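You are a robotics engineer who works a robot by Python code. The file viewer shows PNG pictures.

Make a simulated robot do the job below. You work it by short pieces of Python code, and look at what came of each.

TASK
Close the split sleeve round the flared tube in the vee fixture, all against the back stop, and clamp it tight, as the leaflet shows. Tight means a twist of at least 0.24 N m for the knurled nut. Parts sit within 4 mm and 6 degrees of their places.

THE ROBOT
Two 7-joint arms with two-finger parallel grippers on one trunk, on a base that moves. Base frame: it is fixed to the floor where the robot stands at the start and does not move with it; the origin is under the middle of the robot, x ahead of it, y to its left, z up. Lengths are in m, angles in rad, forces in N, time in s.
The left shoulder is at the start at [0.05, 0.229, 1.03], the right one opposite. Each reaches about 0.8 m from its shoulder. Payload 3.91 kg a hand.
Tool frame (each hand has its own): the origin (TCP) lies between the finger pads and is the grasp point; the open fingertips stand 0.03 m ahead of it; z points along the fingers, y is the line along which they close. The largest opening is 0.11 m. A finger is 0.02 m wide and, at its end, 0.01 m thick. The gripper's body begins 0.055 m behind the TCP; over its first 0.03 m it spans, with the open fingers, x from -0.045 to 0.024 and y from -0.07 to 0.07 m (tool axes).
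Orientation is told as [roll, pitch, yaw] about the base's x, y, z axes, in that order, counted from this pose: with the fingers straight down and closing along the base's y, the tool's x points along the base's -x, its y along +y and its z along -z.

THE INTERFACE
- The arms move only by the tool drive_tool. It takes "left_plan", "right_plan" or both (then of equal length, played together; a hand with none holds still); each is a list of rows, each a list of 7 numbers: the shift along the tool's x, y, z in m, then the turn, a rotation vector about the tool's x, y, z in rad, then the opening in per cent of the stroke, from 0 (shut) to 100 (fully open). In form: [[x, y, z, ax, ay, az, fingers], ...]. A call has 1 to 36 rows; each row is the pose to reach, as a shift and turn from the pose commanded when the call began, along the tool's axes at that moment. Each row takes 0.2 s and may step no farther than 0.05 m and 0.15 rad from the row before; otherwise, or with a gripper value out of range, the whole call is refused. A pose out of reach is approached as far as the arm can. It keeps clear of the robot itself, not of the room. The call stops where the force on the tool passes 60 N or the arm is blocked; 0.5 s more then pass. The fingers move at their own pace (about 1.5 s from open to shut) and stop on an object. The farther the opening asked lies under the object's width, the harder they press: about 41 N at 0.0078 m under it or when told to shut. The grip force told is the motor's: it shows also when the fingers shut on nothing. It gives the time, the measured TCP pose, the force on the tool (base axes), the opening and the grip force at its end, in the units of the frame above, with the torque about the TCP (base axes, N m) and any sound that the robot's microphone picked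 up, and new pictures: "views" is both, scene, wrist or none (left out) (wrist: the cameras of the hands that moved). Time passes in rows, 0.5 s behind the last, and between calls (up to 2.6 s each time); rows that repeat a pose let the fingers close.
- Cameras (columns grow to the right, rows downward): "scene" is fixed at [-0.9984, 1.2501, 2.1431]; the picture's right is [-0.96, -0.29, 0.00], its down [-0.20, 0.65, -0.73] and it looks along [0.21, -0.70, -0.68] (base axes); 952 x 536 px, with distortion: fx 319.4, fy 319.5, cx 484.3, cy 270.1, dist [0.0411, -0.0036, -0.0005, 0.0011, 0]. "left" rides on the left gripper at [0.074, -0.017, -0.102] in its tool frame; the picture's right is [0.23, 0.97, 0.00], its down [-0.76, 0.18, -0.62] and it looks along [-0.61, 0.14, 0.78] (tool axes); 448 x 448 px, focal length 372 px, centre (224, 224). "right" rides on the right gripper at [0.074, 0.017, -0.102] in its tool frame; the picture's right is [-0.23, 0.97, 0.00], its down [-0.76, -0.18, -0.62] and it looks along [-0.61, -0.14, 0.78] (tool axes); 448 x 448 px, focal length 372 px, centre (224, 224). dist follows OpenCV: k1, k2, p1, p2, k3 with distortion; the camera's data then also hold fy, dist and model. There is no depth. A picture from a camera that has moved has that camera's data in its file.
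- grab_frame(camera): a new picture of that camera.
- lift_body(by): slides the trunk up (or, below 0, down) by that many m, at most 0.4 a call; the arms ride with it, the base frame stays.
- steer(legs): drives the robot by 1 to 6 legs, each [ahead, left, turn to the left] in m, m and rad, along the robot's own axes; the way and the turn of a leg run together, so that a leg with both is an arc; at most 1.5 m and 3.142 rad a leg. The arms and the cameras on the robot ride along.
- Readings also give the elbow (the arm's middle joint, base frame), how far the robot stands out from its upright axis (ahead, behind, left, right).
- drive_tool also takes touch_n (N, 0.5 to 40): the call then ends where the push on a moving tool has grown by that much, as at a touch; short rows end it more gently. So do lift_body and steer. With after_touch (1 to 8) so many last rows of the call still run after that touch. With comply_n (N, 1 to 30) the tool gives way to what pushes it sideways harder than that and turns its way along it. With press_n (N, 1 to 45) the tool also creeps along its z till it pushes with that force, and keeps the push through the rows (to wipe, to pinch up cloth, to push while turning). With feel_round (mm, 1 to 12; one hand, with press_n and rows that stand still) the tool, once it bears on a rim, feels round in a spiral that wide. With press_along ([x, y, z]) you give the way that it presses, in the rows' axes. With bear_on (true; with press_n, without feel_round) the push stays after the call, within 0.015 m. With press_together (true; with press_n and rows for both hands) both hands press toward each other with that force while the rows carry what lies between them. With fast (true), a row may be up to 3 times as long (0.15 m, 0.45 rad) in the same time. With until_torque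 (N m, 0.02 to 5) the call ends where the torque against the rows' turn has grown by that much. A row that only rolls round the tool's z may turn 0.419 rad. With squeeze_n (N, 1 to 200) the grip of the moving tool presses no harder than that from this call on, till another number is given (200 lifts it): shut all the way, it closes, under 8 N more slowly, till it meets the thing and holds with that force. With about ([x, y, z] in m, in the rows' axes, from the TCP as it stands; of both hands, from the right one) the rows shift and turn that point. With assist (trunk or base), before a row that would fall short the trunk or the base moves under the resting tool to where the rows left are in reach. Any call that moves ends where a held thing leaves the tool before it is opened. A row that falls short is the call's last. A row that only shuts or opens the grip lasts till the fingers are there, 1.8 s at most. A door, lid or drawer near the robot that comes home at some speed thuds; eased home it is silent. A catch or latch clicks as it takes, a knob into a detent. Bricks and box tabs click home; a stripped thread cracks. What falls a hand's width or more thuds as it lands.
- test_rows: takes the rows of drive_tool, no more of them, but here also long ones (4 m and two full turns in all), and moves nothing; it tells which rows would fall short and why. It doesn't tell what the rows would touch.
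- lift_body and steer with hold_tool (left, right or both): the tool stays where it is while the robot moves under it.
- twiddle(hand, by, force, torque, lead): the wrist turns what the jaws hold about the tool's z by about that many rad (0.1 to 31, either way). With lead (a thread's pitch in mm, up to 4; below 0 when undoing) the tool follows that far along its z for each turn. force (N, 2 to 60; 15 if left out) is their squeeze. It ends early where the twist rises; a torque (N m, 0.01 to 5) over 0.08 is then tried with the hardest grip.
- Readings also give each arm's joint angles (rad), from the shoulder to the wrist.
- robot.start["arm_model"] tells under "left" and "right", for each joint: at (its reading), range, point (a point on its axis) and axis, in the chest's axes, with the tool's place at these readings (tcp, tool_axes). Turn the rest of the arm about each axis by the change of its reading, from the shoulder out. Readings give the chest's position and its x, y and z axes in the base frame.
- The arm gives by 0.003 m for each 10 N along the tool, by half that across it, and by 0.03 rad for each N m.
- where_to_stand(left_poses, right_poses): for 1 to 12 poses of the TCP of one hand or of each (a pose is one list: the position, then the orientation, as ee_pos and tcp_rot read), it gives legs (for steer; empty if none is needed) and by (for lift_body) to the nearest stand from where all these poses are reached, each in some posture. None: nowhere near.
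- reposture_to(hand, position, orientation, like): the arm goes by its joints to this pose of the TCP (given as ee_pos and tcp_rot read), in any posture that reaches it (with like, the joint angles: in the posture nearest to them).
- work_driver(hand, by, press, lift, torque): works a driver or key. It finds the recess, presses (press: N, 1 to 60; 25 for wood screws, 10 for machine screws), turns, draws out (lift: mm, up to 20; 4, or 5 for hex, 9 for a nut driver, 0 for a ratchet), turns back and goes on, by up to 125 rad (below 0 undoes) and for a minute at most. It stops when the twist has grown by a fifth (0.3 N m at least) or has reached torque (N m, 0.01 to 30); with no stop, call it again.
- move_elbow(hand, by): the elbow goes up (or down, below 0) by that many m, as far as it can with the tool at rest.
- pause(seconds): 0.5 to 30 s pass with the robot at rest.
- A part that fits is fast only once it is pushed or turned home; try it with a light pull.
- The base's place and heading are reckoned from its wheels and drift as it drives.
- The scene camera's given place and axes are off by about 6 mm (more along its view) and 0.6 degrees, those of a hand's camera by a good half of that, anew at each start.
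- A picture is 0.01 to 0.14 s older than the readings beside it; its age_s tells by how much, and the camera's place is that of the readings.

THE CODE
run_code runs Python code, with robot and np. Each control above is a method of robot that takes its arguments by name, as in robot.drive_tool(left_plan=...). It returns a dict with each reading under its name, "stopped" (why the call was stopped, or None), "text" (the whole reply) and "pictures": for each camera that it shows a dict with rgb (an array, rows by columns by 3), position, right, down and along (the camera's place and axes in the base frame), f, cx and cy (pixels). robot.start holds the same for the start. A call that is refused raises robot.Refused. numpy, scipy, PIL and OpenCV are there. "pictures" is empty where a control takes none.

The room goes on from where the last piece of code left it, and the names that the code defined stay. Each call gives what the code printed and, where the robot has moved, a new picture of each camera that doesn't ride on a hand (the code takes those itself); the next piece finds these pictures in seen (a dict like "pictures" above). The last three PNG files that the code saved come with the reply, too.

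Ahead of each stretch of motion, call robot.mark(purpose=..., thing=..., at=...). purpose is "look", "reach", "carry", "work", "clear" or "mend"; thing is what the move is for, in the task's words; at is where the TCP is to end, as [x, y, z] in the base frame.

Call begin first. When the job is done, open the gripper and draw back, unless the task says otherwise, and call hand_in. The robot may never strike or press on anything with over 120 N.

Request:
begin()

```text
The code runs in /workdir/runs/start0.
clock: 0.0
left_ee_pos: [0.4616, 0.1285, 1.1365]
left_tcp_rot: [-0.001, 0.0, -0.001]
left_contact_force: [0.6, 0.0, 0.2]
left_torque: [-0.03, 0.02, 0.03]
left_finger_gap: 0.1099
left_grip_force: 0.0
left_joint angles: [2.152, 0.415, -1.499, 1.25, -1.129, 2.011, -2.189]
left_elbow: [0.2947, 0.3389, 1.1925]
right_ee_pos: [0.3742, -0.1811, 1.0884]
right_tcp_rot: [0.0, 0.002, 0.001]
right_contact_force: [0.1, -0.1, -0.9]
right_torque: [0.01, 0.03, 0.01]
right_finger_gap: 0.1099
right_grip_force: 0.1
right_joint angles: [2.035, 0.749, -1.326, 1.796, -1.07, 2.011, -1.936]
right_elbow: [0.2616, -0.4269, 1.1422]
trunk travel left (down, up): [-0.25, 0.253]
robot x, y, heading: [0.005, 0.0026, -0.001]
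stands out: [0.51, 0.295, 0.401, 0.493]
chest position: [-0.0009, -0.0005, 1.029]
chest axes: [[1.0, 0.0, 0.0], [0.0, 1.0, 0.0], [0.0, 0.0, 1.0]]
at 0 s; pictures: scene
```

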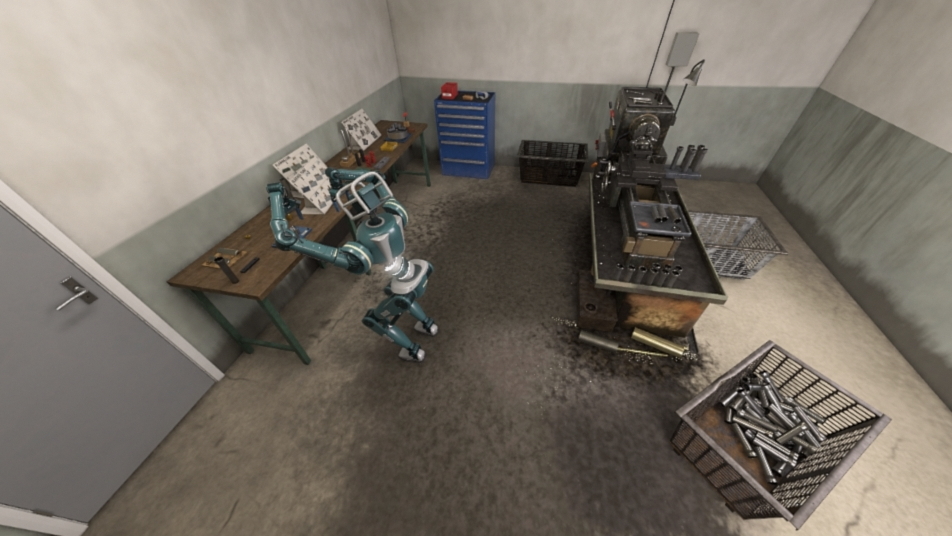

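```python
from PIL import Image
import cv2, json
print(robot.start.keys())
print(robot.start['arm_model'])
def save(p,name,scale=1,crop=None):
    a=p['rgb'] if isinstance(p,dict) else p
    im=Image.fromarray(np.asarray(a).astype(np.uint8))
    if crop: im=im.crop(crop)
    if scale!=1: im=im.resize((int(im.width*scale),int(im.height*scale)),Image.LANCZOS)
    im.save(name)
L=robot.grab_frame(camera='left'); R=robot.grab_frame(camera='right')
print(L.keys()); print(L['text'])
pl=L['pictures']['left']; pr=R['pictures']['right']
print({k:v for k,v in pl.items() if k!='rgb'})
print({k:v for k,v in pr.items() if k!='rgb'})
save(pl,'l.png',2); save(pr,'r.png',2)
save(robot.start['pictures']['scene'],'s.png',4,(160,110,430,320))
```

```text
dict_keys(['stopped', 'text', 'clock', 'left_ee_pos', 'left_tcp_rot', 'left_contact_force', 'left_torque', 'left_finger_gap', 'left_grip_force', 'left_joint angles', 'left_elbow', 'right_ee_pos', 'right_tcp_rot', 'right_contact_force', 'right_torque', 'right_finger_gap', 'right_grip_force', 'right_joint angles', 'right_elbow', 'trunk travel left (down, up)', 'robot x, y, heading', 'stands out', 'chest position', 'chest axes', 'pictures', 'arm_model'])
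{'left': {'at': [2.15147, 0.41591, -1.49854, 1.24948, -1.12923, 2.00992, -2.18812], 'range': [[-1.15192, 2.96706], [-0.40143, 2.56563], [-2.56563, 2.56563], [0.03491, 2.51327], [-2.86234, 2.86234], [-2.00713, 2.00713], [-3.00197, 3.00197]], 'point': [[0.05, 0.1646, 0.0], [0.05, 0.229, 0.0], [0.1211, 0.2666, 0.0467], [0.293, 0.336, 0.1612], [0.3559, 0.2786, 0.2098], [0.4627, 0.128, 0.2966], [0.4628, 0.128, 0.2416]], 'axis': [[0.0, -1.0, 0.0], [-0.5487, 0.0, 0.836], [-0.7648, -0.404, -0.5019], [0.5716, -0.0661, -0.8178], [-0.5236, 0.738, -0.4256], [0.8155, 0.5788, 0.0006], [-0.0007, 0.0001, 1.0]], 'slides': [False, False, False, False, False, False, False], 'tcp': [0.4629, 0.128, 0.1066], 'tool_axes': [[-1.0, 0.0001, -0.0007], [0.0001, 1.0, -0.0001], [0.0007, -0.0001, -1.0]]}, 'right': {'at': [2.03575, 0.74857, -1.32715, 1.79664, -1.06954, 2.00992, -1.93574], 'range': [[-1.15192, 2.96706], [-0.40143, 2.56563], [-2.56563, 2.56563], [0.03491, 2.51327], [-2.86234, 2.86234], [-2.00713, 2.00713], [-3.00197, 3.00197]], 'point': [[0.05, -0.1646, 0.0], [0.05, -0.229, 0.0], [0.1109, -0.2923, 0.0306], [0.2627, -0.4257, 0.1121], [0.3086, -0.3547, 0.1616], [0.3745, -0.1822, 0.2484], [0.3745, -0.1822, 0.1934]], 'axis': [[0.0, -1.0, 0.0], [0.4485, 0.0, -0.8938], [0.6549, -0.6805, 0.3286], [-0.582, -0.1768, 0.7938], [0.3231, 0.8454, 0.4252], [-0.9341, 0.357, 0.0], [0.0, 0.0001, -1.0]], 'slides': [False, False, False, False, False, False, False], 'tcp': [0.3745, -0.1822, 0.0584], 'tool_axes': [[-1.0, 0.0002, 0.0], [0.0002, 1.0, 0.0001], [0.0, 0.0001, -1.0]]}}
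dict_keys(['stopped', 'text', 'taken', 'pictures'])
taken
{'position': array([0.3891, 0.1105, 1.239 ]), 'right': array([-0.2281,  0.9737, -0.0014]), 'down': array([0.761 , 0.1792, 0.6235]), 'along': array([ 0.6074,  0.1412, -0.7817]), 'f': 371.8, 'cx': 224.0, 'cy': 224.0, 'age_s': 0.041}
{'position': array([ 0.3002, -0.1648,  1.1892]), 'right': array([ 0.2268,  0.9739, -0.    ]), 'down': array([ 0.7619, -0.1774,  0.6229]), 'along': array([ 0.6066, -0.1413, -0.7823]), 'f': 371.8, 'cx': 224.0, 'cy': 224.0, 'age_s': 0.041}
at 0 s; pictures: l.png, r.png, s.png
```

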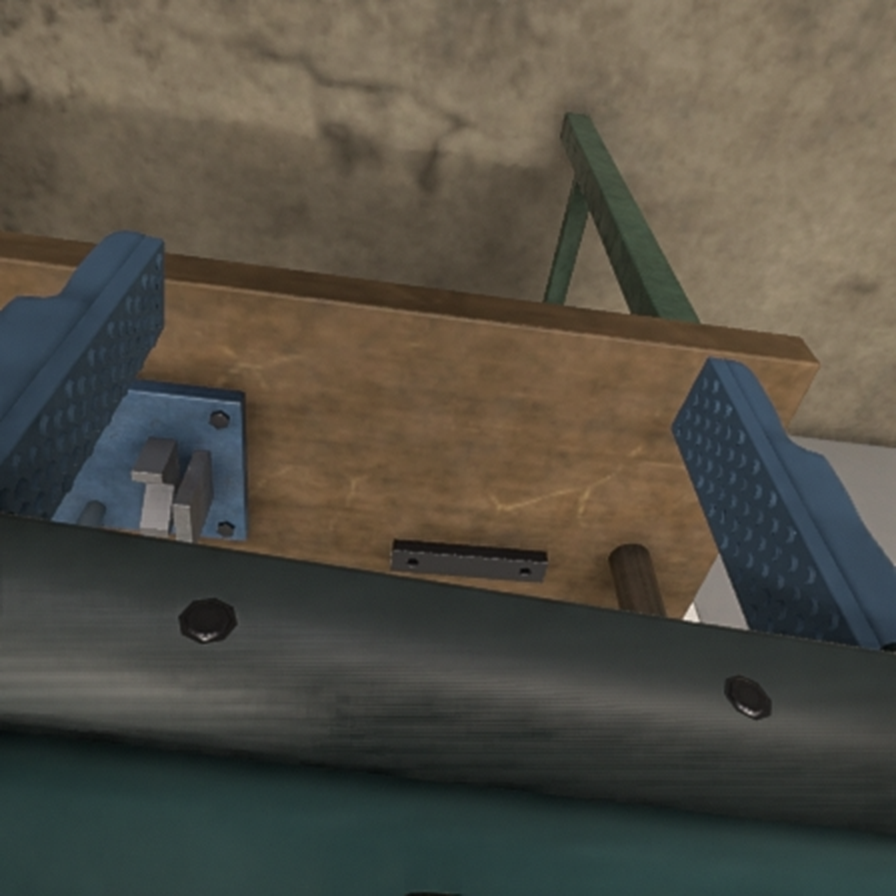

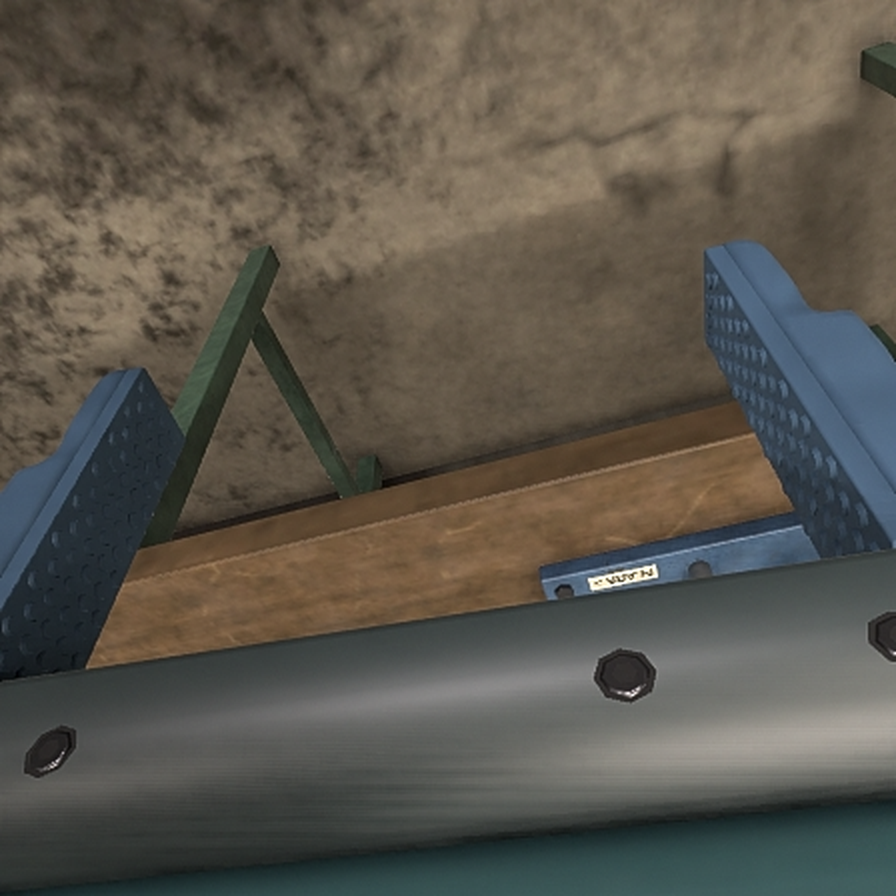

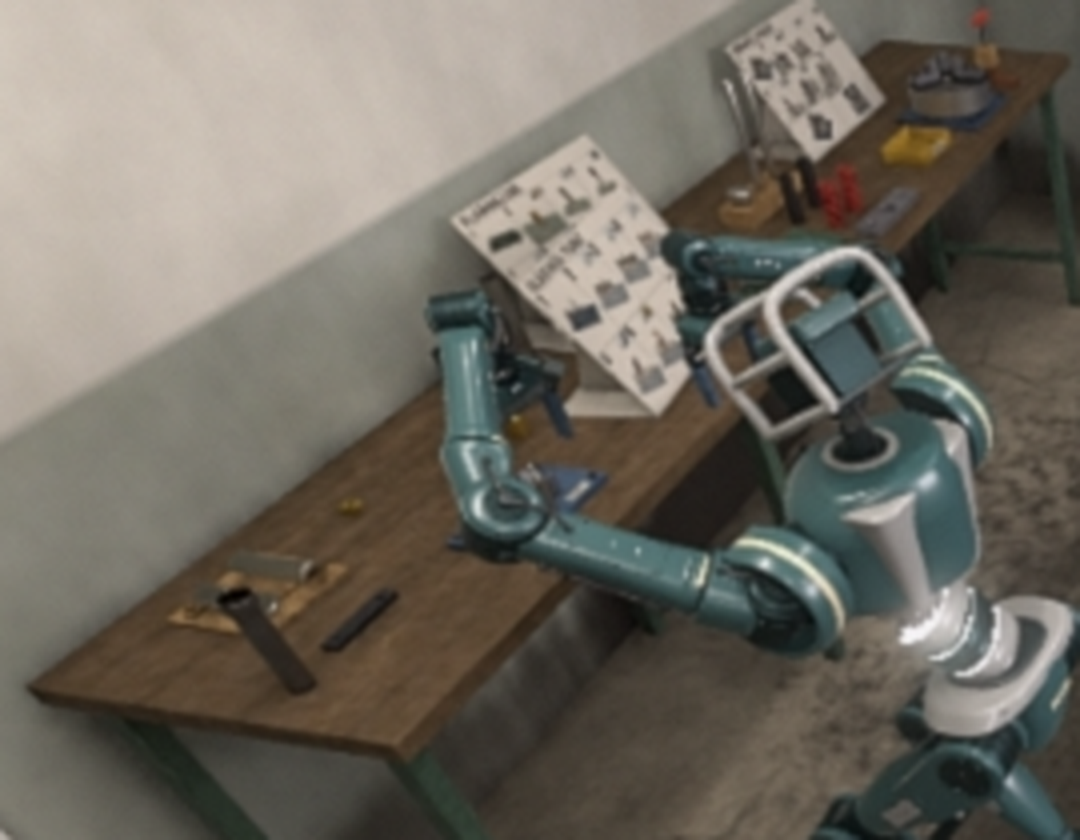

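```python
from scipy.spatial.transform import Rotation as Rot
S=robot.start['pictures']['scene']
print({k:v for k,v in S.items() if k!='rgb'})
def ray(p,u,v):
    f=p['f']; fy=p.get('fy',f)
    if 'dist' in p and p['dist'] is not None:
        K=np.array([[f,0,p['cx']],[0,fy,p['cy']],[0,0,1.]])
        x,y=cv2.undistortPoints(np.array([[[u,v]]],float),K,np.array(p['dist'],float))[0,0]
    else:
        x=(u-p['cx'])/f; y=(v-p['cy'])/fy
    d=np.array(p['along'])+x*np.array(p['right'])+y*np.array(p['down'])
    return np.array(p['position'],float),d/np.linalg.norm(d)
def onz(p,u,v,z):
    o,d=ray(p,u,v); return o+d*(z-o[2])/d[2]
def tri(*obs):
    A=np.zeros((3,3)); b=np.zeros(3); rs=[]
    for p,u,v in obs:
        o,d=ray(p,u,v); M=np.eye(3)-np.outer(d,d); A+=M; b+=M@o; rs.append((o,M))
    X=np.linalg.solve(A,b)
    return X,[float(np.linalg.norm(M@(X-o))) for o,M in rs]
def proj(p,X):
    X=np.atleast_2d(X)-np.array(p['position'])
    x=X@np.array(p['right']); y=X@np.array(p['down']); z=X@np.array(p['along'])
    x=x/z;y=y/z
    if 'dist' in p and p['dist'] is not None:
        k1,k2,p1,p2,k3=p['dist']; r2=x*x+y*y; s=1+k1*r2+k2*r2**2+k3*r2**3
        x,y=x*s+2*p1*x*y+p2*(r2+2*x*x), y*s+p1*(r2+2*y*y)+2*p2*x*y
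    return np.stack([p['cx']+p['f']*x,p['cy']+p.get('fy',p['f'])*y],1)
np.set_printoptions(precision=4,suppress=True)
print(tri((S,260,298.7),(pl,409,181.5)))
sc=lambda u,v:(160+u/4,110+v/4)
print(tri((S,*sc(392,592)),(pl,196,278)))
for n,(u,v) in dict(c1=(400,755),c2=(30,688),leafA=(660,415),leafB=(560,415),nut=(350,507),gold=(517,428),fix=(605,478),tube=(270,567),board1=(345,568),board2=(170,620)).items():
    print(n,onz(S,*sc(u,v),0.75))
save(S,'s.png',8,(190,130,350,300))
```

```text
{'position': array([-0.9984,  1.2501,  2.1431]), 'right': array([-0.9561, -0.293 ,  0.    ]), 'down': array([-0.2   ,  0.6524, -0.731 ]), 'along': array([ 0.2142, -0.6989, -0.6824]), 'f': 319.4, 'cx': 484.3, 'cy': 270.1, 'fy': 319.5, 'dist': array([ 0.0411, -0.0036, -0.0005,  0.0011,  0.    ]), 'model': 'radial', 'age_s': 0.083}
(array([0.6038, 0.4386, 0.7621]), [0.012639373851983432, 0.012639373851983673])
(array([0.8603, 0.1695, 0.7828]), [0.009828443820181304, 0.009828443820181465])
c1 [0.5997 0.4316 0.75  ]
c2 [1.2138 0.4772 0.75  ]
leafA [ 0.813 -0.427  0.75 ]
leafB [ 0.9935 -0.3691  0.75  ]
nut [ 1.1342 -0.0159  0.75  ]
gold [ 1.0388 -0.3073  0.75  ]
fix [ 0.7752 -0.221   0.75  ]
tube [1.1248 0.1541 0.75  ]
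board1 [1.0083 0.1203 0.75  ]
board2 [1.1592 0.3022 0.75  ]
at 0 s; pictures: s.png
```

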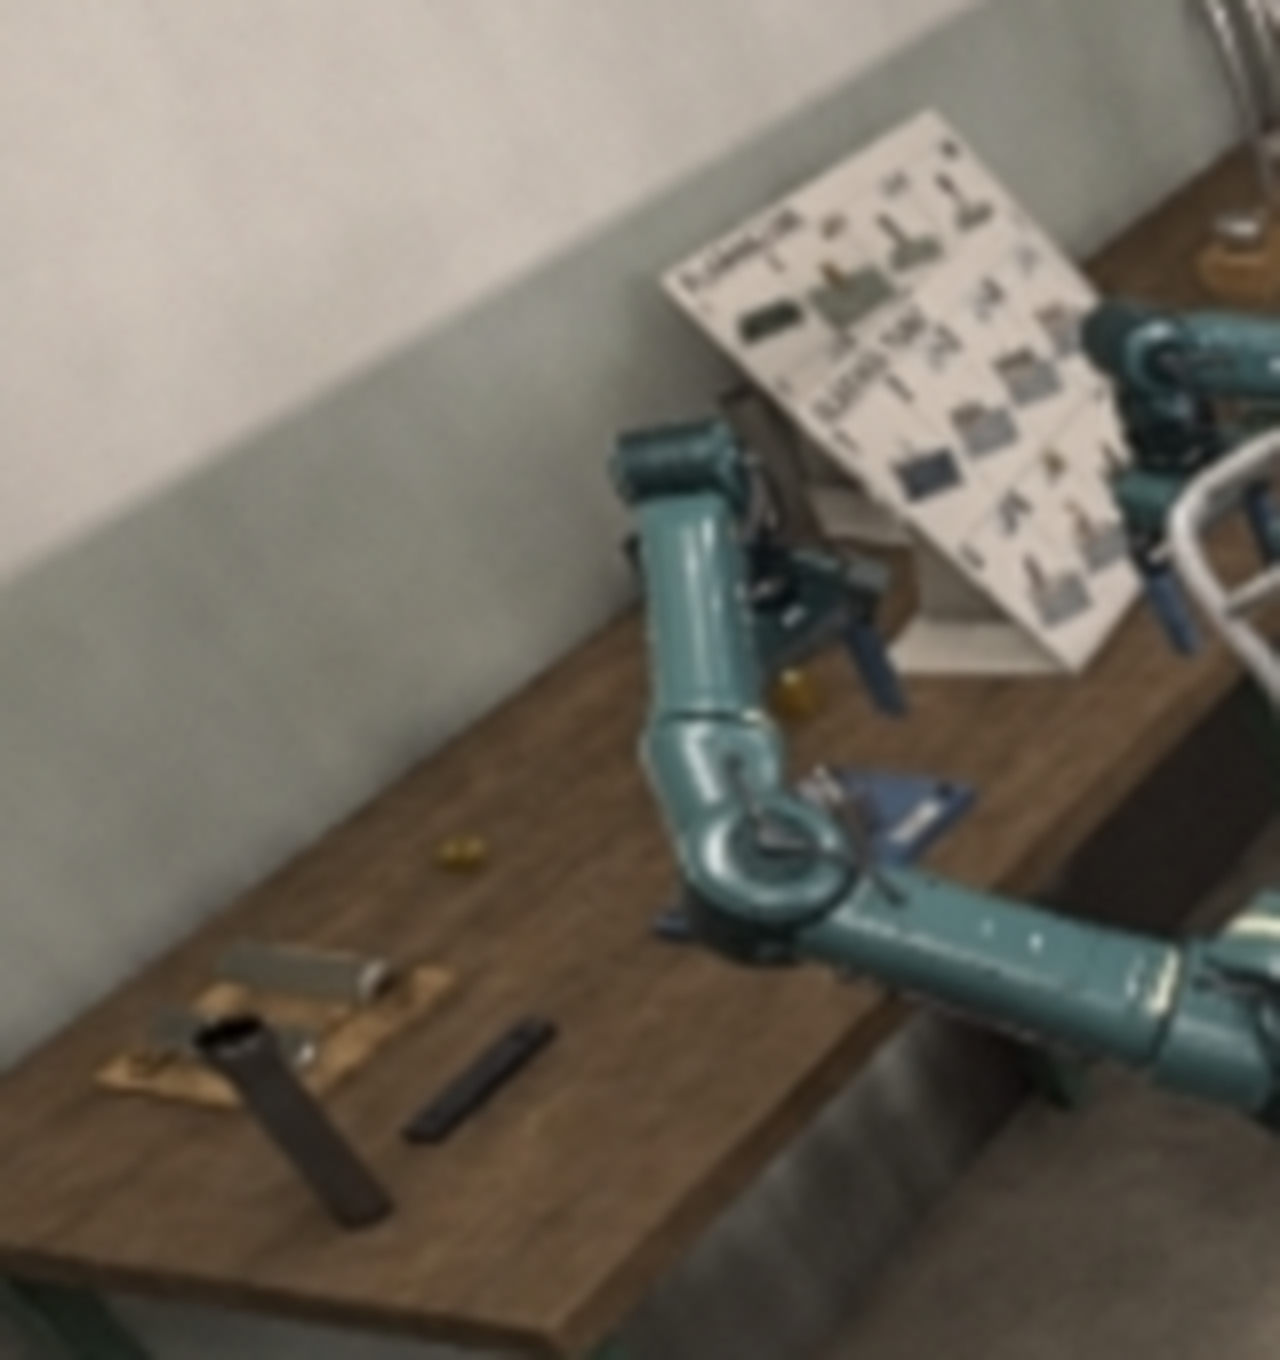

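```python
R0=np.diag([-1.,1,-1])
def rpy2R(r): return Rot.from_euler('xyz',r).as_matrix()@R0
def R2rpy(R): return Rot.from_matrix(R@R0).as_euler('xyz')
last=dict(robot.start)
def upd(r):
    for k,v in r.items():
        if k not in('pictures',): last[k]=v
    return r
def pose(h): return np.array(last[h+'_ee_pos'],float), rpy2R(last[h+'_tcp_rot'])
grip={'left':100.,'right':100.}
def path_rows(h,wps,step=0.035,astep=0.11,n=None,start=None,ease=True):
    # wps: list of (pos,R,opening)
    p0,Ra=start if start is not None else pose(h)
    P=[p0];Rs=[Ra];G=[grip[h]]
    for p,R,g in wps:
        P.append(np.array(p,float) if p is not None else P[-1]);Rs.append(R if R is not None else Rs[-1]);G.append(G[-1] if g is None else g)
    c=[0]
    for i in range(1,len(P)):
        c.append(c[-1]+max(np.linalg.norm(P[i]-P[i-1])/step,Rot.from_matrix(Rs[i-1].T@Rs[i]).magnitude()/astep,1e-3))
    if n is None: n=max(1,int(np.ceil(c[-1])))
    rows=[]
    for k in range(1,n+1):
        t=k/n
        if ease and n>3: t=0.75*t+0.25*(0.5-0.5*np.cos(np.pi*t))
        s=t*c[-1]; i=min(max(np.searchsorted(c,s-1e-9),1),len(c)-1); f=(s-c[i-1])/(c[i]-c[i-1])
        p=P[i-1]+f*(P[i]-P[i-1]); R=Rs[i-1]@Rot.from_rotvec(f*Rot.from_matrix(Rs[i-1].T@Rs[i]).as_rotvec()).as_matrix()
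        rows.append([float(x) for x in list(Ra.T@(p-p0))+list(Rot.from_matrix(Ra.T@R).as_rotvec())+[G[i-1]+f*(G[i]-G[i-1])]])
    return rows
def brief(r):
    print('stopped:',r.get('stopped'),'t',r.get('clock'))
    for h in('left','right'):
        if h+'_ee_pos' in r: print(h,r[h+'_ee_pos'],r[h+'_tcp_rot'],'F',r[h+'_contact_force'],'T',r[h+'_torque'],'gap',r[h+'_finger_gap'],'gf',r[h+'_grip_force'],'q',r[h+'_joint angles'])
    for k in r:
        if k not in robot.start: print(k,r[k])
CAM={'left':(np.array([0.074,-0.017,-0.102]),),'right':(np.array([0.074,0.017,-0.102]),)}
for h,p in(('left',pl),('right',pr)):
    t,Rr=pose(h)
    CAM[h]=(Rr.T@(p['position']-t),Rr.T@np.stack([p['right'],p['down'],p['along']],1))
print(CAM)
def cam_at(h,t,Rr):
    M=Rr@CAM[h][1]
    return dict(position=t+Rr@CAM[h][0],right=M[:,0],down=M[:,1],along=M[:,2],f=371.8,cx=224.,cy=224.)
# leaflet guess
s8=lambda u,v:(190+u/8,130+v/8)
for z in(1.05,1.1,1.15,1.2): print(z,onz(S,*s8(660,278),z),onz(S,*s8(932,108),z))
print(onz(S,*s8(1075,670),0.765),onz(S,*s8(1140,585),0.765))
tL=np.array([0.50,0.08,1.13]);RL=rpy2R([0,-0.35,-0.2])
c=cam_at('left',tL,RL); print(proj(c,[[0.7,-0.2,.77],[0.7,0.1,.77],[1.13,0,.77],[1.04,-.31,.77],[1.15,.3,.77]]))
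tR=np.array([0.56,-0.38,1.16]);RR=rpy2R([0,-0.80,-0.2])
c=cam_at('right',tR,RR); print(c['position'],proj(c,[[0.8,-0.42,.77],[0.75,-0.75,.77],[1.0,-.4,1.15],[0.95,-.75,1.15]]))
```

```text
{'left': (array([ 0.0725, -0.0182, -0.1025]), array([[ 0.2291, -0.7608, -0.6073],
       [ 0.9735,  0.1793,  0.1426],
       [ 0.0004, -0.6237,  0.7816]])), 'right': (array([ 0.0742,  0.0164, -0.1007]), array([[-0.2278, -0.7605, -0.608 ],
       [ 0.9737, -0.1782, -0.1419],
       [-0.0005, -0.6244,  0.7811]]))}
1.05 [ 1.2094 -0.5113  1.05  ] [ 1.2438 -0.9276  1.05  ]
1.1 [ 1.1084 -0.4308  1.1   ] [ 1.1412 -0.828   1.1   ]
1.15 [ 1.0074 -0.3502  1.15  ] [ 1.0386 -0.7284  1.15  ]
1.2 [ 0.9065 -0.2696  1.2   ] [ 0.9361 -0.6288  1.2   ]
[ 0.798  -0.4075  0.765 ] [ 0.8346 -0.5578  0.765 ]
[[ 33.4033  53.4552]
 [259.2411  68.1483]
 [197.3814 230.6375]
 [ 49.5551 197.5972]
 [326.3884 244.9671]]
[ 0.4418 -0.3393  1.1769] [[ 209.1949 -112.3874]
 [ -43.5851  -18.78  ]
 [ 315.4454  230.9748]
 [  99.548   269.1484]]
at 0 s; pictures: none, as the robot has not moved
```

```python
from scipy.optimize import least_squares
def lookpose(h,cpos,target,px=(224,145),roll=0.):
    def f(x):
        Rr=rpy2R([roll,x[0],x[1]]); t=np.array(cpos)-Rr@CAM[h][0]
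        return proj(cam_at(h,t,Rr),target)[0]-np.array(px)
    x=least_squares(f,[-0.4,0]).x; Rr=rpy2R([roll,x[0],x[1]])
    return np.array(cpos)-Rr@CAM[h][0],Rr
tR,RR=lookpose('right',[0.50,-0.50,1.17],[0.91,-0.585,0.90]); print(tR,R2rpy(RR))
tL,RL=lookpose('left',[0.48,0.03,1.25],[0.88,-0.05,0.77]); print(tL,R2rpy(RL))
rr=path_rows('right',[(tR,RR,100)]); n=len(rr); rl=path_rows('left',[(tL,RL,100)],n=n)
print(n, robot.test_rows(left_plan=rl,right_plan=rr)['text'])
```

```text
[ 0.6136 -0.5259  1.1218] [ 0.     -0.5402 -0.083 ]
[0.5755 0.0139 1.1681] [ 0.     -0.2447 -0.3558]
13 left hand would fall short: row 13 (row 13: joint 7 at its end (1 is at the shoulder); short by 0.006 m and 0.017 rad; the last pose is in reach with the trunk moved by 0.15 m; with assist the robot looks for a place from which the rows are in reach)
right hand would fall short: row 11, 12, 13 (row 11: joint 7 at its end (1 is at the shoulder); short by 0.022 m and 0.017 rad; another posture of the arm reaches the last pose; with assist the robot looks for a place from which the rows are in reach)
at 0 s; pictures: scene
```

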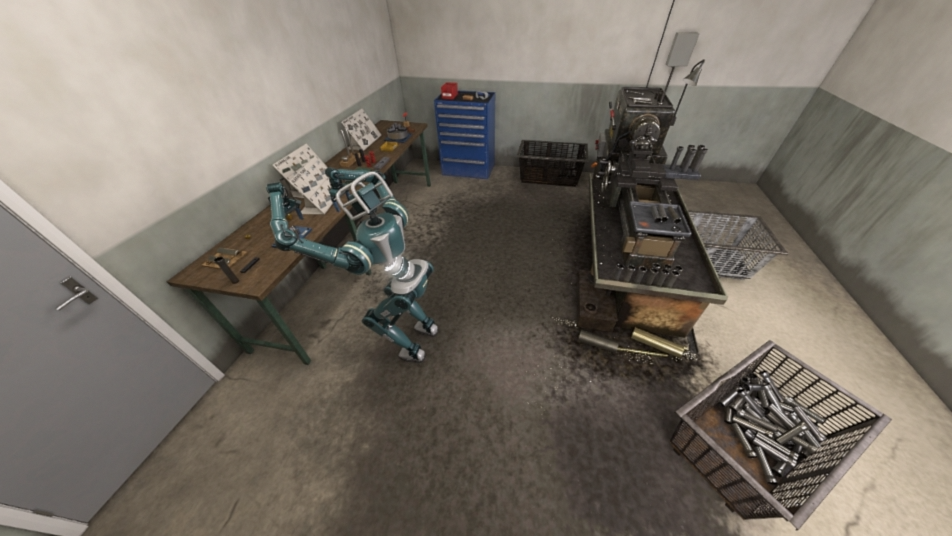

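```python
AM=robot.start['arm_model']
def fk(h,q,chest=None,pts=False):
    m=AM[h]; Rr=np.eye(3); t=np.zeros(3); P=[]
    for i in range(7):
        a=np.array(m['axis'][i]); a=a/np.linalg.norm(a); p=np.array(m['point'][i])
        P.append(Rr@p+t)
        Ri=Rot.from_rotvec(a*(q[i]-m['at'][i])).as_matrix()
        t=Rr@(p-Ri@p)+t; Rr=Rr@Ri
    ch=np.array(last['chest position']) if chest is None else np.array(chest)
    T=Rr@np.array(m['tcp'])+t+ch; Rt=Rr@np.array(m['tool_axes']).T
    if pts: return T,Rt,np.array(P)+ch
    return T,Rt
def ik(h,t,Rr,q0=None,chest=None,w=0.003):
    rg=np.array(AM[h]['range']); q0=np.array(last[h+'_joint angles'] if q0 is None else q0,float); q0=np.clip(q0,rg[:,0]+1e-3,rg[:,1]-1e-3)
    def f(q):
        T,Rt=fk(h,q,chest)
        return np.r_[T-t,0.3*Rot.from_matrix(Rt@Rr.T).as_rotvec(),w*(q-q0)]
    s=least_squares(f,q0,bounds=(rg[:,0],rg[:,1]))
    return s.x,float(np.linalg.norm(s.fun[:3])),float(np.linalg.norm(s.fun[3:6])/0.3)
print(fk('left',last['left_joint angles']))
for h in('left','right'):
  for yaw in np.arange(-3.14,3.2,0.785):
    best=None
    for q7 in(-2,0,2):
        q0=np.array(last[h+'_joint angles']);q0[6]=q7
        r=ik(h,np.array([0.80,-0.05,0.83]),rpy2R([0,0,yaw]),q0,chest=[0.33,-0.05,1.03])
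        if best is None or r[1]+r[2]<best[1]+best[2]-1e-3: best=r
    print(h,round(yaw,2),best)
# candidates after a step of 0.25
d=np.array([0.25,0,0])
tR,RR=lookpose('right',[0.52,-0.45,1.17],[0.91,-0.585,0.90]); print(tR,R2rpy(RR))
tL,RL=lookpose('left',[0.52,0.03,1.22],[0.86,-0.05,0.77]); print(tL,R2rpy(RL))
rr=path_rows('right',[(tR-d,RR,100)]); n=len(rr); rl=path_rows('left',[(tL-d,RL,100)],n=n)
print(n, robot.test_rows(left_plan=rl,right_plan=rr)['text'])
```

```text
(array([0.4617, 0.1273, 1.1356]), array([[-1.    ,  0.002 ,  0.0003],
       [ 0.002 ,  1.    ,  0.0018],
       [-0.0003,  0.0018, -1.    ]]))
left -3.14 (array([ 2.2288, -0.1614, -2.5613,  1.4741, -0.4831,  0.8583,  0.8231]), 8.856468172774156e-05, 0.00046096964559131406)
left -2.36 (array([ 1.7255,  0.2033, -1.8086,  1.4744, -1.397 ,  1.3828,  2.023 ]), 7.516941426640952e-05, 0.0003076290733187521)
left -1.57 (array([ 1.8069,  0.1791, -1.9188,  1.4742, -1.3002,  1.2988,  2.7883]), 9.960275587921654e-05, 0.00041965003280194495)
left -0.78 (array([ 1.645 ,  0.218 , -1.7009,  1.4749, -1.4874,  1.4646, -2.6787]), 2.4508351632766964e-05, 8.60851337492006e-05)
left 0.0 (array([ 1.6581,  0.2162, -1.7184,  1.4747, -1.4729,  1.4514, -1.8952]), 2.419964107201148e-05, 8.657483537572549e-05)
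left 0.79 (array([ 1.6767,  0.2132, -1.7433,  1.4745, -1.4522,  1.4325, -1.1125]), 4.195600323422721e-05, 0.00016506502835349993)
left 1.57 (array([ 1.7057,  0.2077, -1.782 ,  1.4743, -1.4196,  1.403 , -0.3318]), 6.438501108127892e-05, 0.00026094095156897583)
left 2.36 (array([ 1.7595,  0.1943, -1.8545,  1.4742, -1.3574,  1.3479,  0.4426]), 8.830381303491852e-05, 0.0003661281447509591)
left 3.14 (array([ 2.2273, -0.1592, -2.5586,  1.4741, -0.4881,  0.8595,  0.8231]), 8.881046423970036e-05, 0.00046140277263546496)
right -3.14 (array([ 1.6065,  0.2221, -1.65  ,  1.4744, -1.529 ,  1.5032,  1.2479]), 4.072547802219492e-05, 0.00016769512253202244)
right -2.36 (array([ 1.6246,  0.2204, -1.6741,  1.4742, -1.5092,  1.485 ,  0.4616]), 6.98279024628769e-05, 0.0003184519457366216)
right -1.57 (array([ 1.6114,  0.2216, -1.6565,  1.4743, -1.5236,  1.4983, -0.3224]), 4.969759811356792e-05, 0.0002205479407857405)
right -0.78 (array([ 1.6033,  0.2223, -1.6457,  1.4744, -1.5325,  1.5065, -1.1069]), 3.5444211167578054e-05, 0.0001244039051935929)
right 0.0 (array([ 1.5977,  0.2227, -1.6383,  1.4746, -1.5386,  1.5121, -1.8914]), 3.492863272321392e-05, 3.372553214116407e-05)
right 0.79 (array([ 1.5937,  0.223 , -1.633 ,  1.4748, -1.543 ,  1.5161, -2.6761]), 4.8528849508594356e-05, 7.244156315379586e-05)
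right 1.57 (array([ 1.6337,  0.2194, -1.6862,  1.4742, -1.4992,  1.4758,  2.8192]), 7.986240403426621e-05, 0.00036402477740033796)
right 2.36 (array([ 1.6165,  0.2212, -1.6633,  1.4743, -1.518 ,  1.4932,  2.0355]), 5.846936809986468e-05, 0.0002649890368053048)
right 3.14 (array([ 1.6066,  0.2221, -1.6501,  1.4744, -1.5289,  1.5032,  1.2511]), 4.0783239339629996e-05, 0.0001680850760622993)
[ 0.6291 -0.4901  1.1211] [-0.     -0.5335 -0.2113]
[0.6113 0.0113 1.1339] [ 0.     -0.1998 -0.3985]
9 every row is in reach
at 0 s; pictures: scene
```

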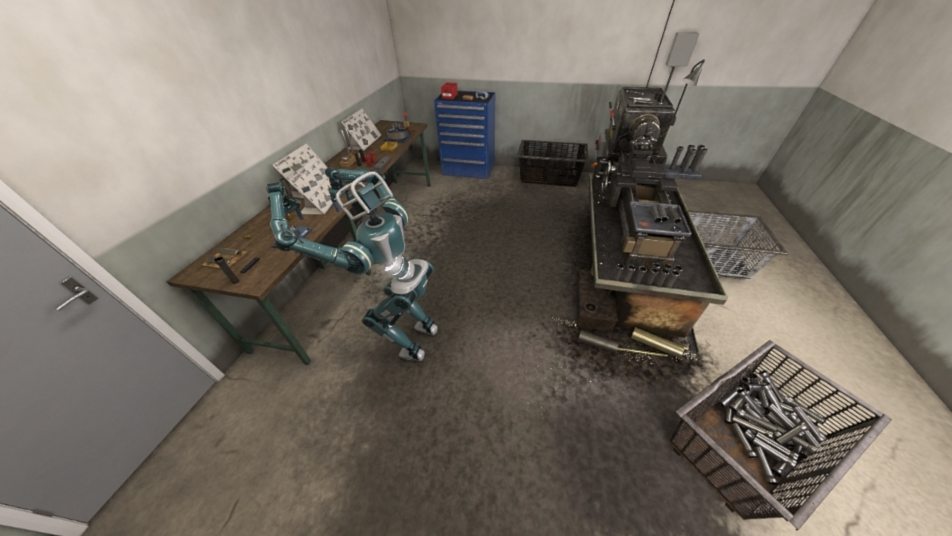

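```python
def mv(h,wps,**kw):
    k2={k:kw.pop(k) for k in('step','astep','n','ease','start') if k in kw}
    hold=kw.pop('hold',0)
    rows=path_rows(h,wps,**k2); rows+= [rows[-1]]*hold
    r=upd(robot.drive_tool(**{h+'_plan':rows},**kw)); grip[h]=rows[-1][6]; brief(r); return r
pics={}
def snap(h,name,scale=2):
    p=robot.grab_frame(camera=h)['pictures'][h]; pics[name]=p; save(p,name+'.png',scale); return p
robot.mark(purpose='reach',thing='vee fixture on the bench',at=[0.72,0.05,1.136])
r=upd(robot.steer(legs=[[0.26,-0.08,0]])); brief(r); print(r['text'])
robot.mark(purpose='look',thing='leaflet',at=tR.tolist())
r=mv('right',[(tR,RR,100)])
snap('left','l1'); snap('right','r1',3)
```

```text
stopped: None t 2.2
left [0.7161, 0.0511, 1.1367] [0.001, 0.0, 0.001] F [0.4, -0.1, -0.1] T [-0.04, 0.01, 0.05] gap 0.1099 gf 0.0 q [2.152, 0.415, -1.499, 1.25, -1.129, 2.011, -2.189]
right [0.6289, -0.2598, 1.0894] [0.0, 0.001, 0.003] F [0.0, 0.1, -0.7] T [-0.03, -0.02, -0.05] gap 0.1099 gf 0.1 q [2.035, 0.749, -1.326, 1.796, -1.07, 2.011, -1.936]
clock: 2.2
left_ee_pos: [0.7161, 0.0511, 1.1367]
left_tcp_rot: [0.001, 0.0, 0.001]
left_contact_force: [0.4, -0.1, -0.1]
left_torque: [-0.04, 0.01, 0.05]
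left_finger_gap: 0.1099
left_grip_force: 0.0
left_joint angles: [2.152, 0.415, -1.499, 1.25, -1.129, 2.011, -2.189]
left_elbow: [0.5461, 0.2594, 1.1903]
right_ee_pos: [0.6289, -0.2598, 1.0894]
right_tcp_rot: [0.0, 0.001, 0.003]
right_contact_force: [0.0, 0.1, -0.7]
right_torque: [-0.03, -0.02, -0.05]
right_finger_gap: 0.1099
right_grip_force: 0.1
right_joint angles: [2.035, 0.749, -1.326, 1.796, -1.07, 2.011, -1.936]
right_elbow: [0.5156, -0.5018, 1.1428]
trunk travel left (down, up): [-0.25, 0.253]
robot x, y, heading: [0.2508, -0.0771, 0.002]
stands out: [0.51, 0.295, 0.401, 0.493]
chest position: [0.253, -0.0787, 1.0294]
chest axes: [[1.0, 0.0034, -0.0002], [-0.0034, 1.0, 0.0001], [0.0002, -0.0001, 1.0]]
stopped: None t 4.1
left [0.7165, 0.0513, 1.1368] [0.001, 0.0, 0.001] F [0.1, 0.2, -0.4] T [0.01, 0.0, -0.02] gap 0.1099 gf 0.0 q [2.15, 0.417, -1.499, 1.253, -1.129, 2.007, -2.187]
right [0.6294, -0.4918, 1.1199] [-0.002, -0.532, -0.208] F [0.2, -1.1, 0.3] T [0.02, 0.01, -0.02] gap 0.1099 gf 0.1 q [2.347, 1.393, -1.508, 1.934, -1.511, 1.902, -2.423]
right joints allow a turn about the tool's z of [5.411, -0.524]
at 4 s; pictures: scene, l1.png, r1.png
```

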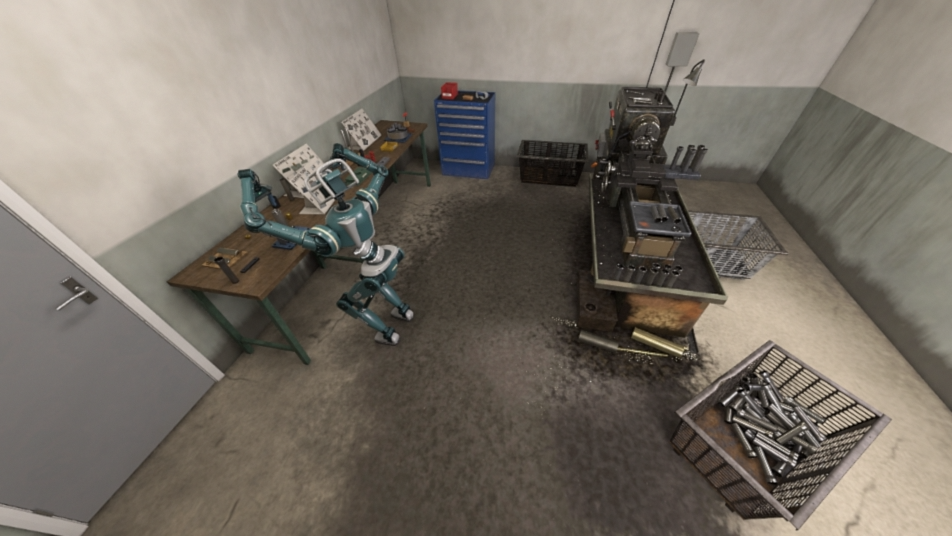

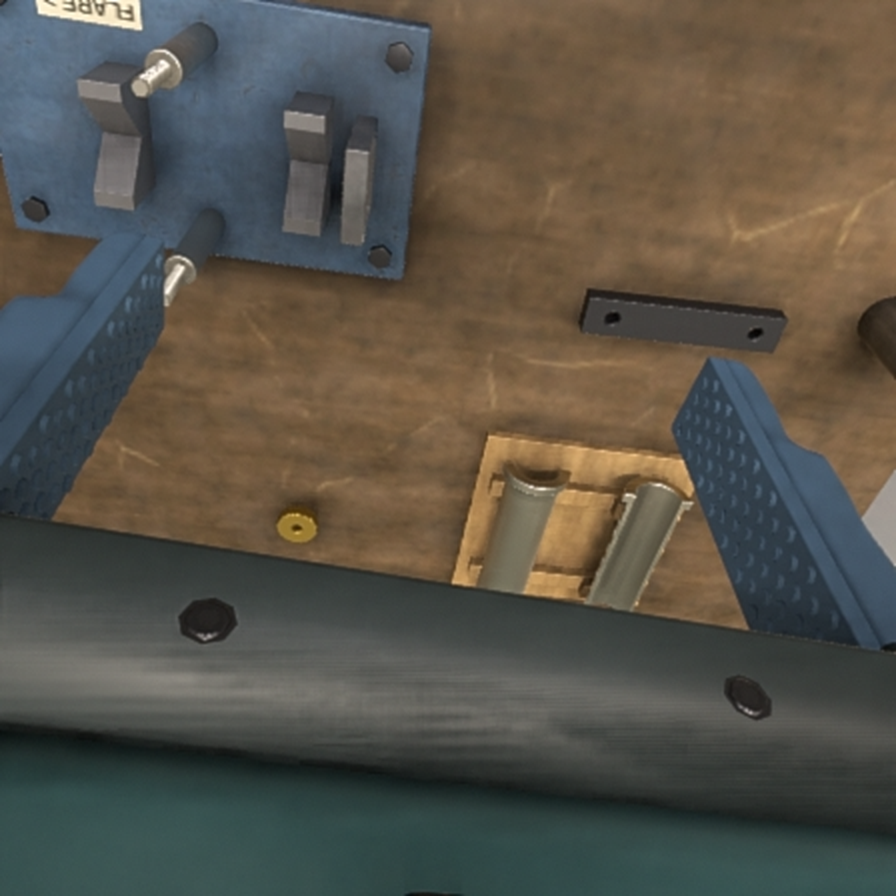

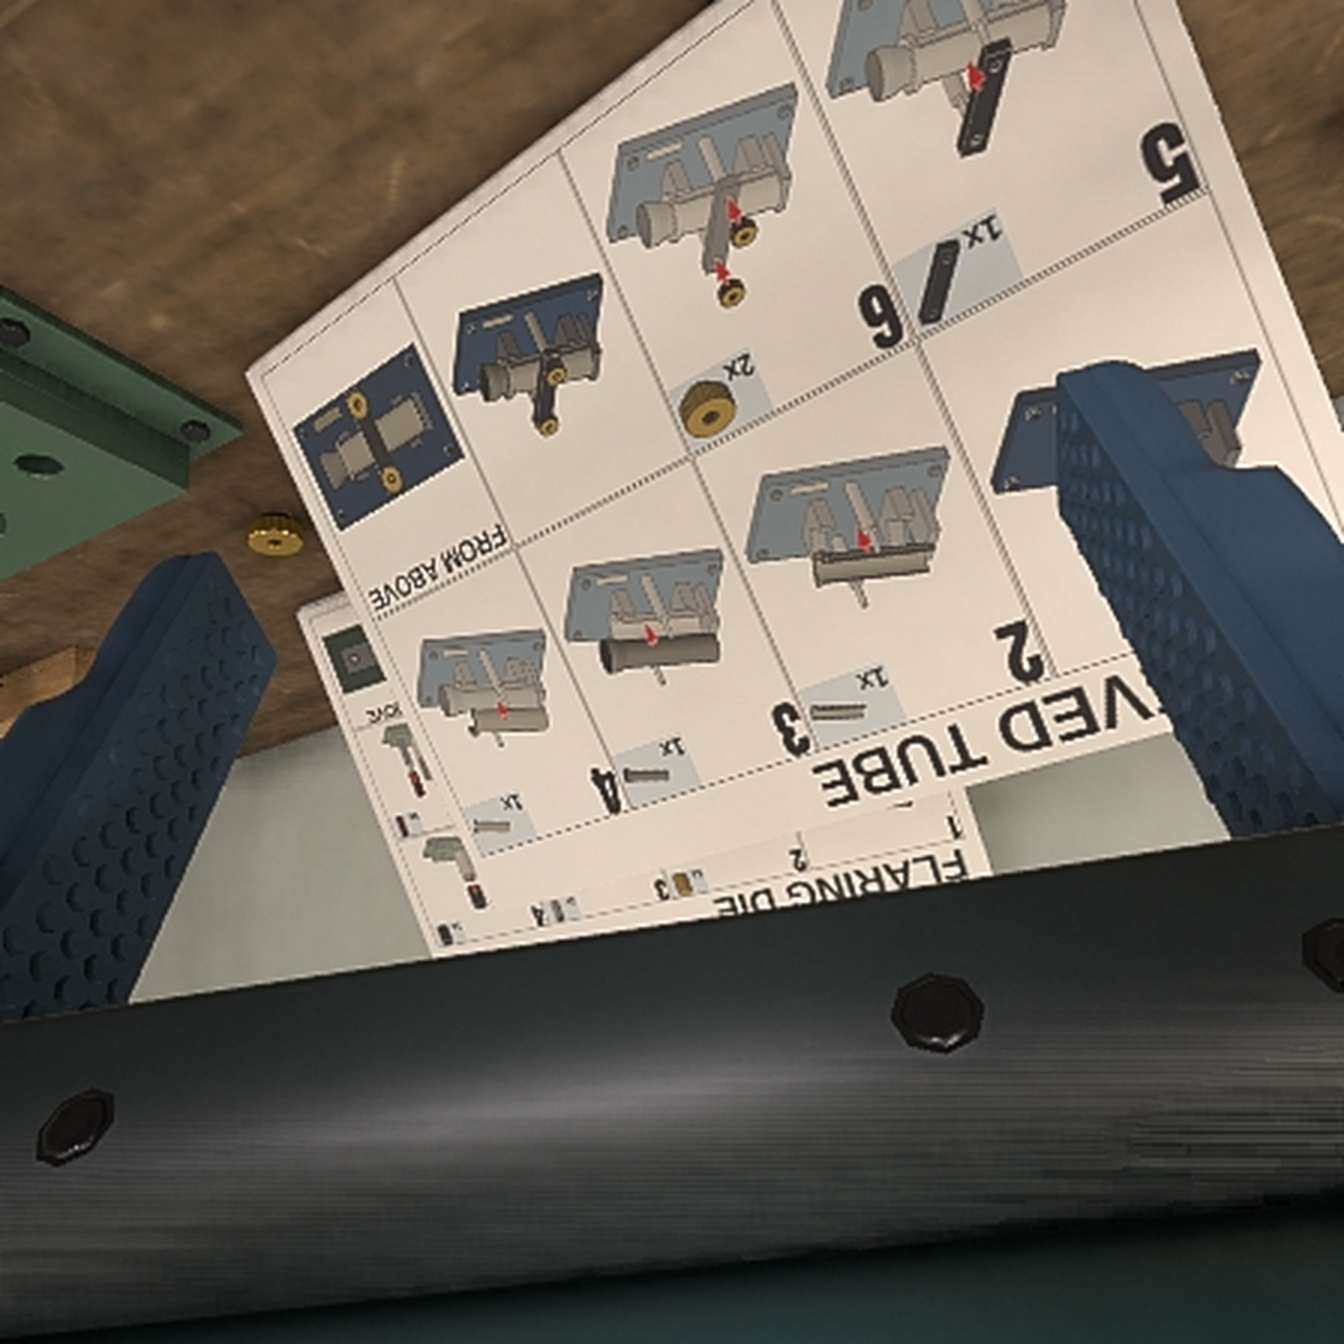

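```python
def avg(h,n=6):
    ps=[robot.grab_frame(camera=h)['pictures'][h] for _ in range(n)]
    p=dict(ps[-1]); p['rgb']=np.mean([q['rgb'].astype(float) for q in ps],0); return p
p=avg('right'); pics['r1']=p
src=np.array([[1052,675],[482,855],[262,378],[772,-8]])/3.   # rough panel corners
src=np.array([[1052,675],[482,855],[372,618],[915,340]])/3.
dst=np.array([[400,100],[1600,100],[1600,600],[400,600]],float)
H=cv2.getPerspectiveTransform((src-0.5+1/6).astype(np.float32),dst.astype(np.float32))
w=cv2.warpPerspective(p['rgb'].astype(np.uint8),H,(1700,1200),flags=cv2.INTER_CUBIC)
save(w,'leaf.png')
im=Image.fromarray(p['rgb'].astype(np.uint8)).rotate(180)
im.crop((448-330,448-290,448-130,448-140)).resize((1600,1200),Image.BICUBIC).save('leaf2.png')
im.crop((448-280,448-185,448-85,448-20)).resize((1560,1320),Image.BICUBIC).save('leaf3.png')
```

```text
at 4 s; pictures: leaf.png, leaf2.png, leaf3.png
```

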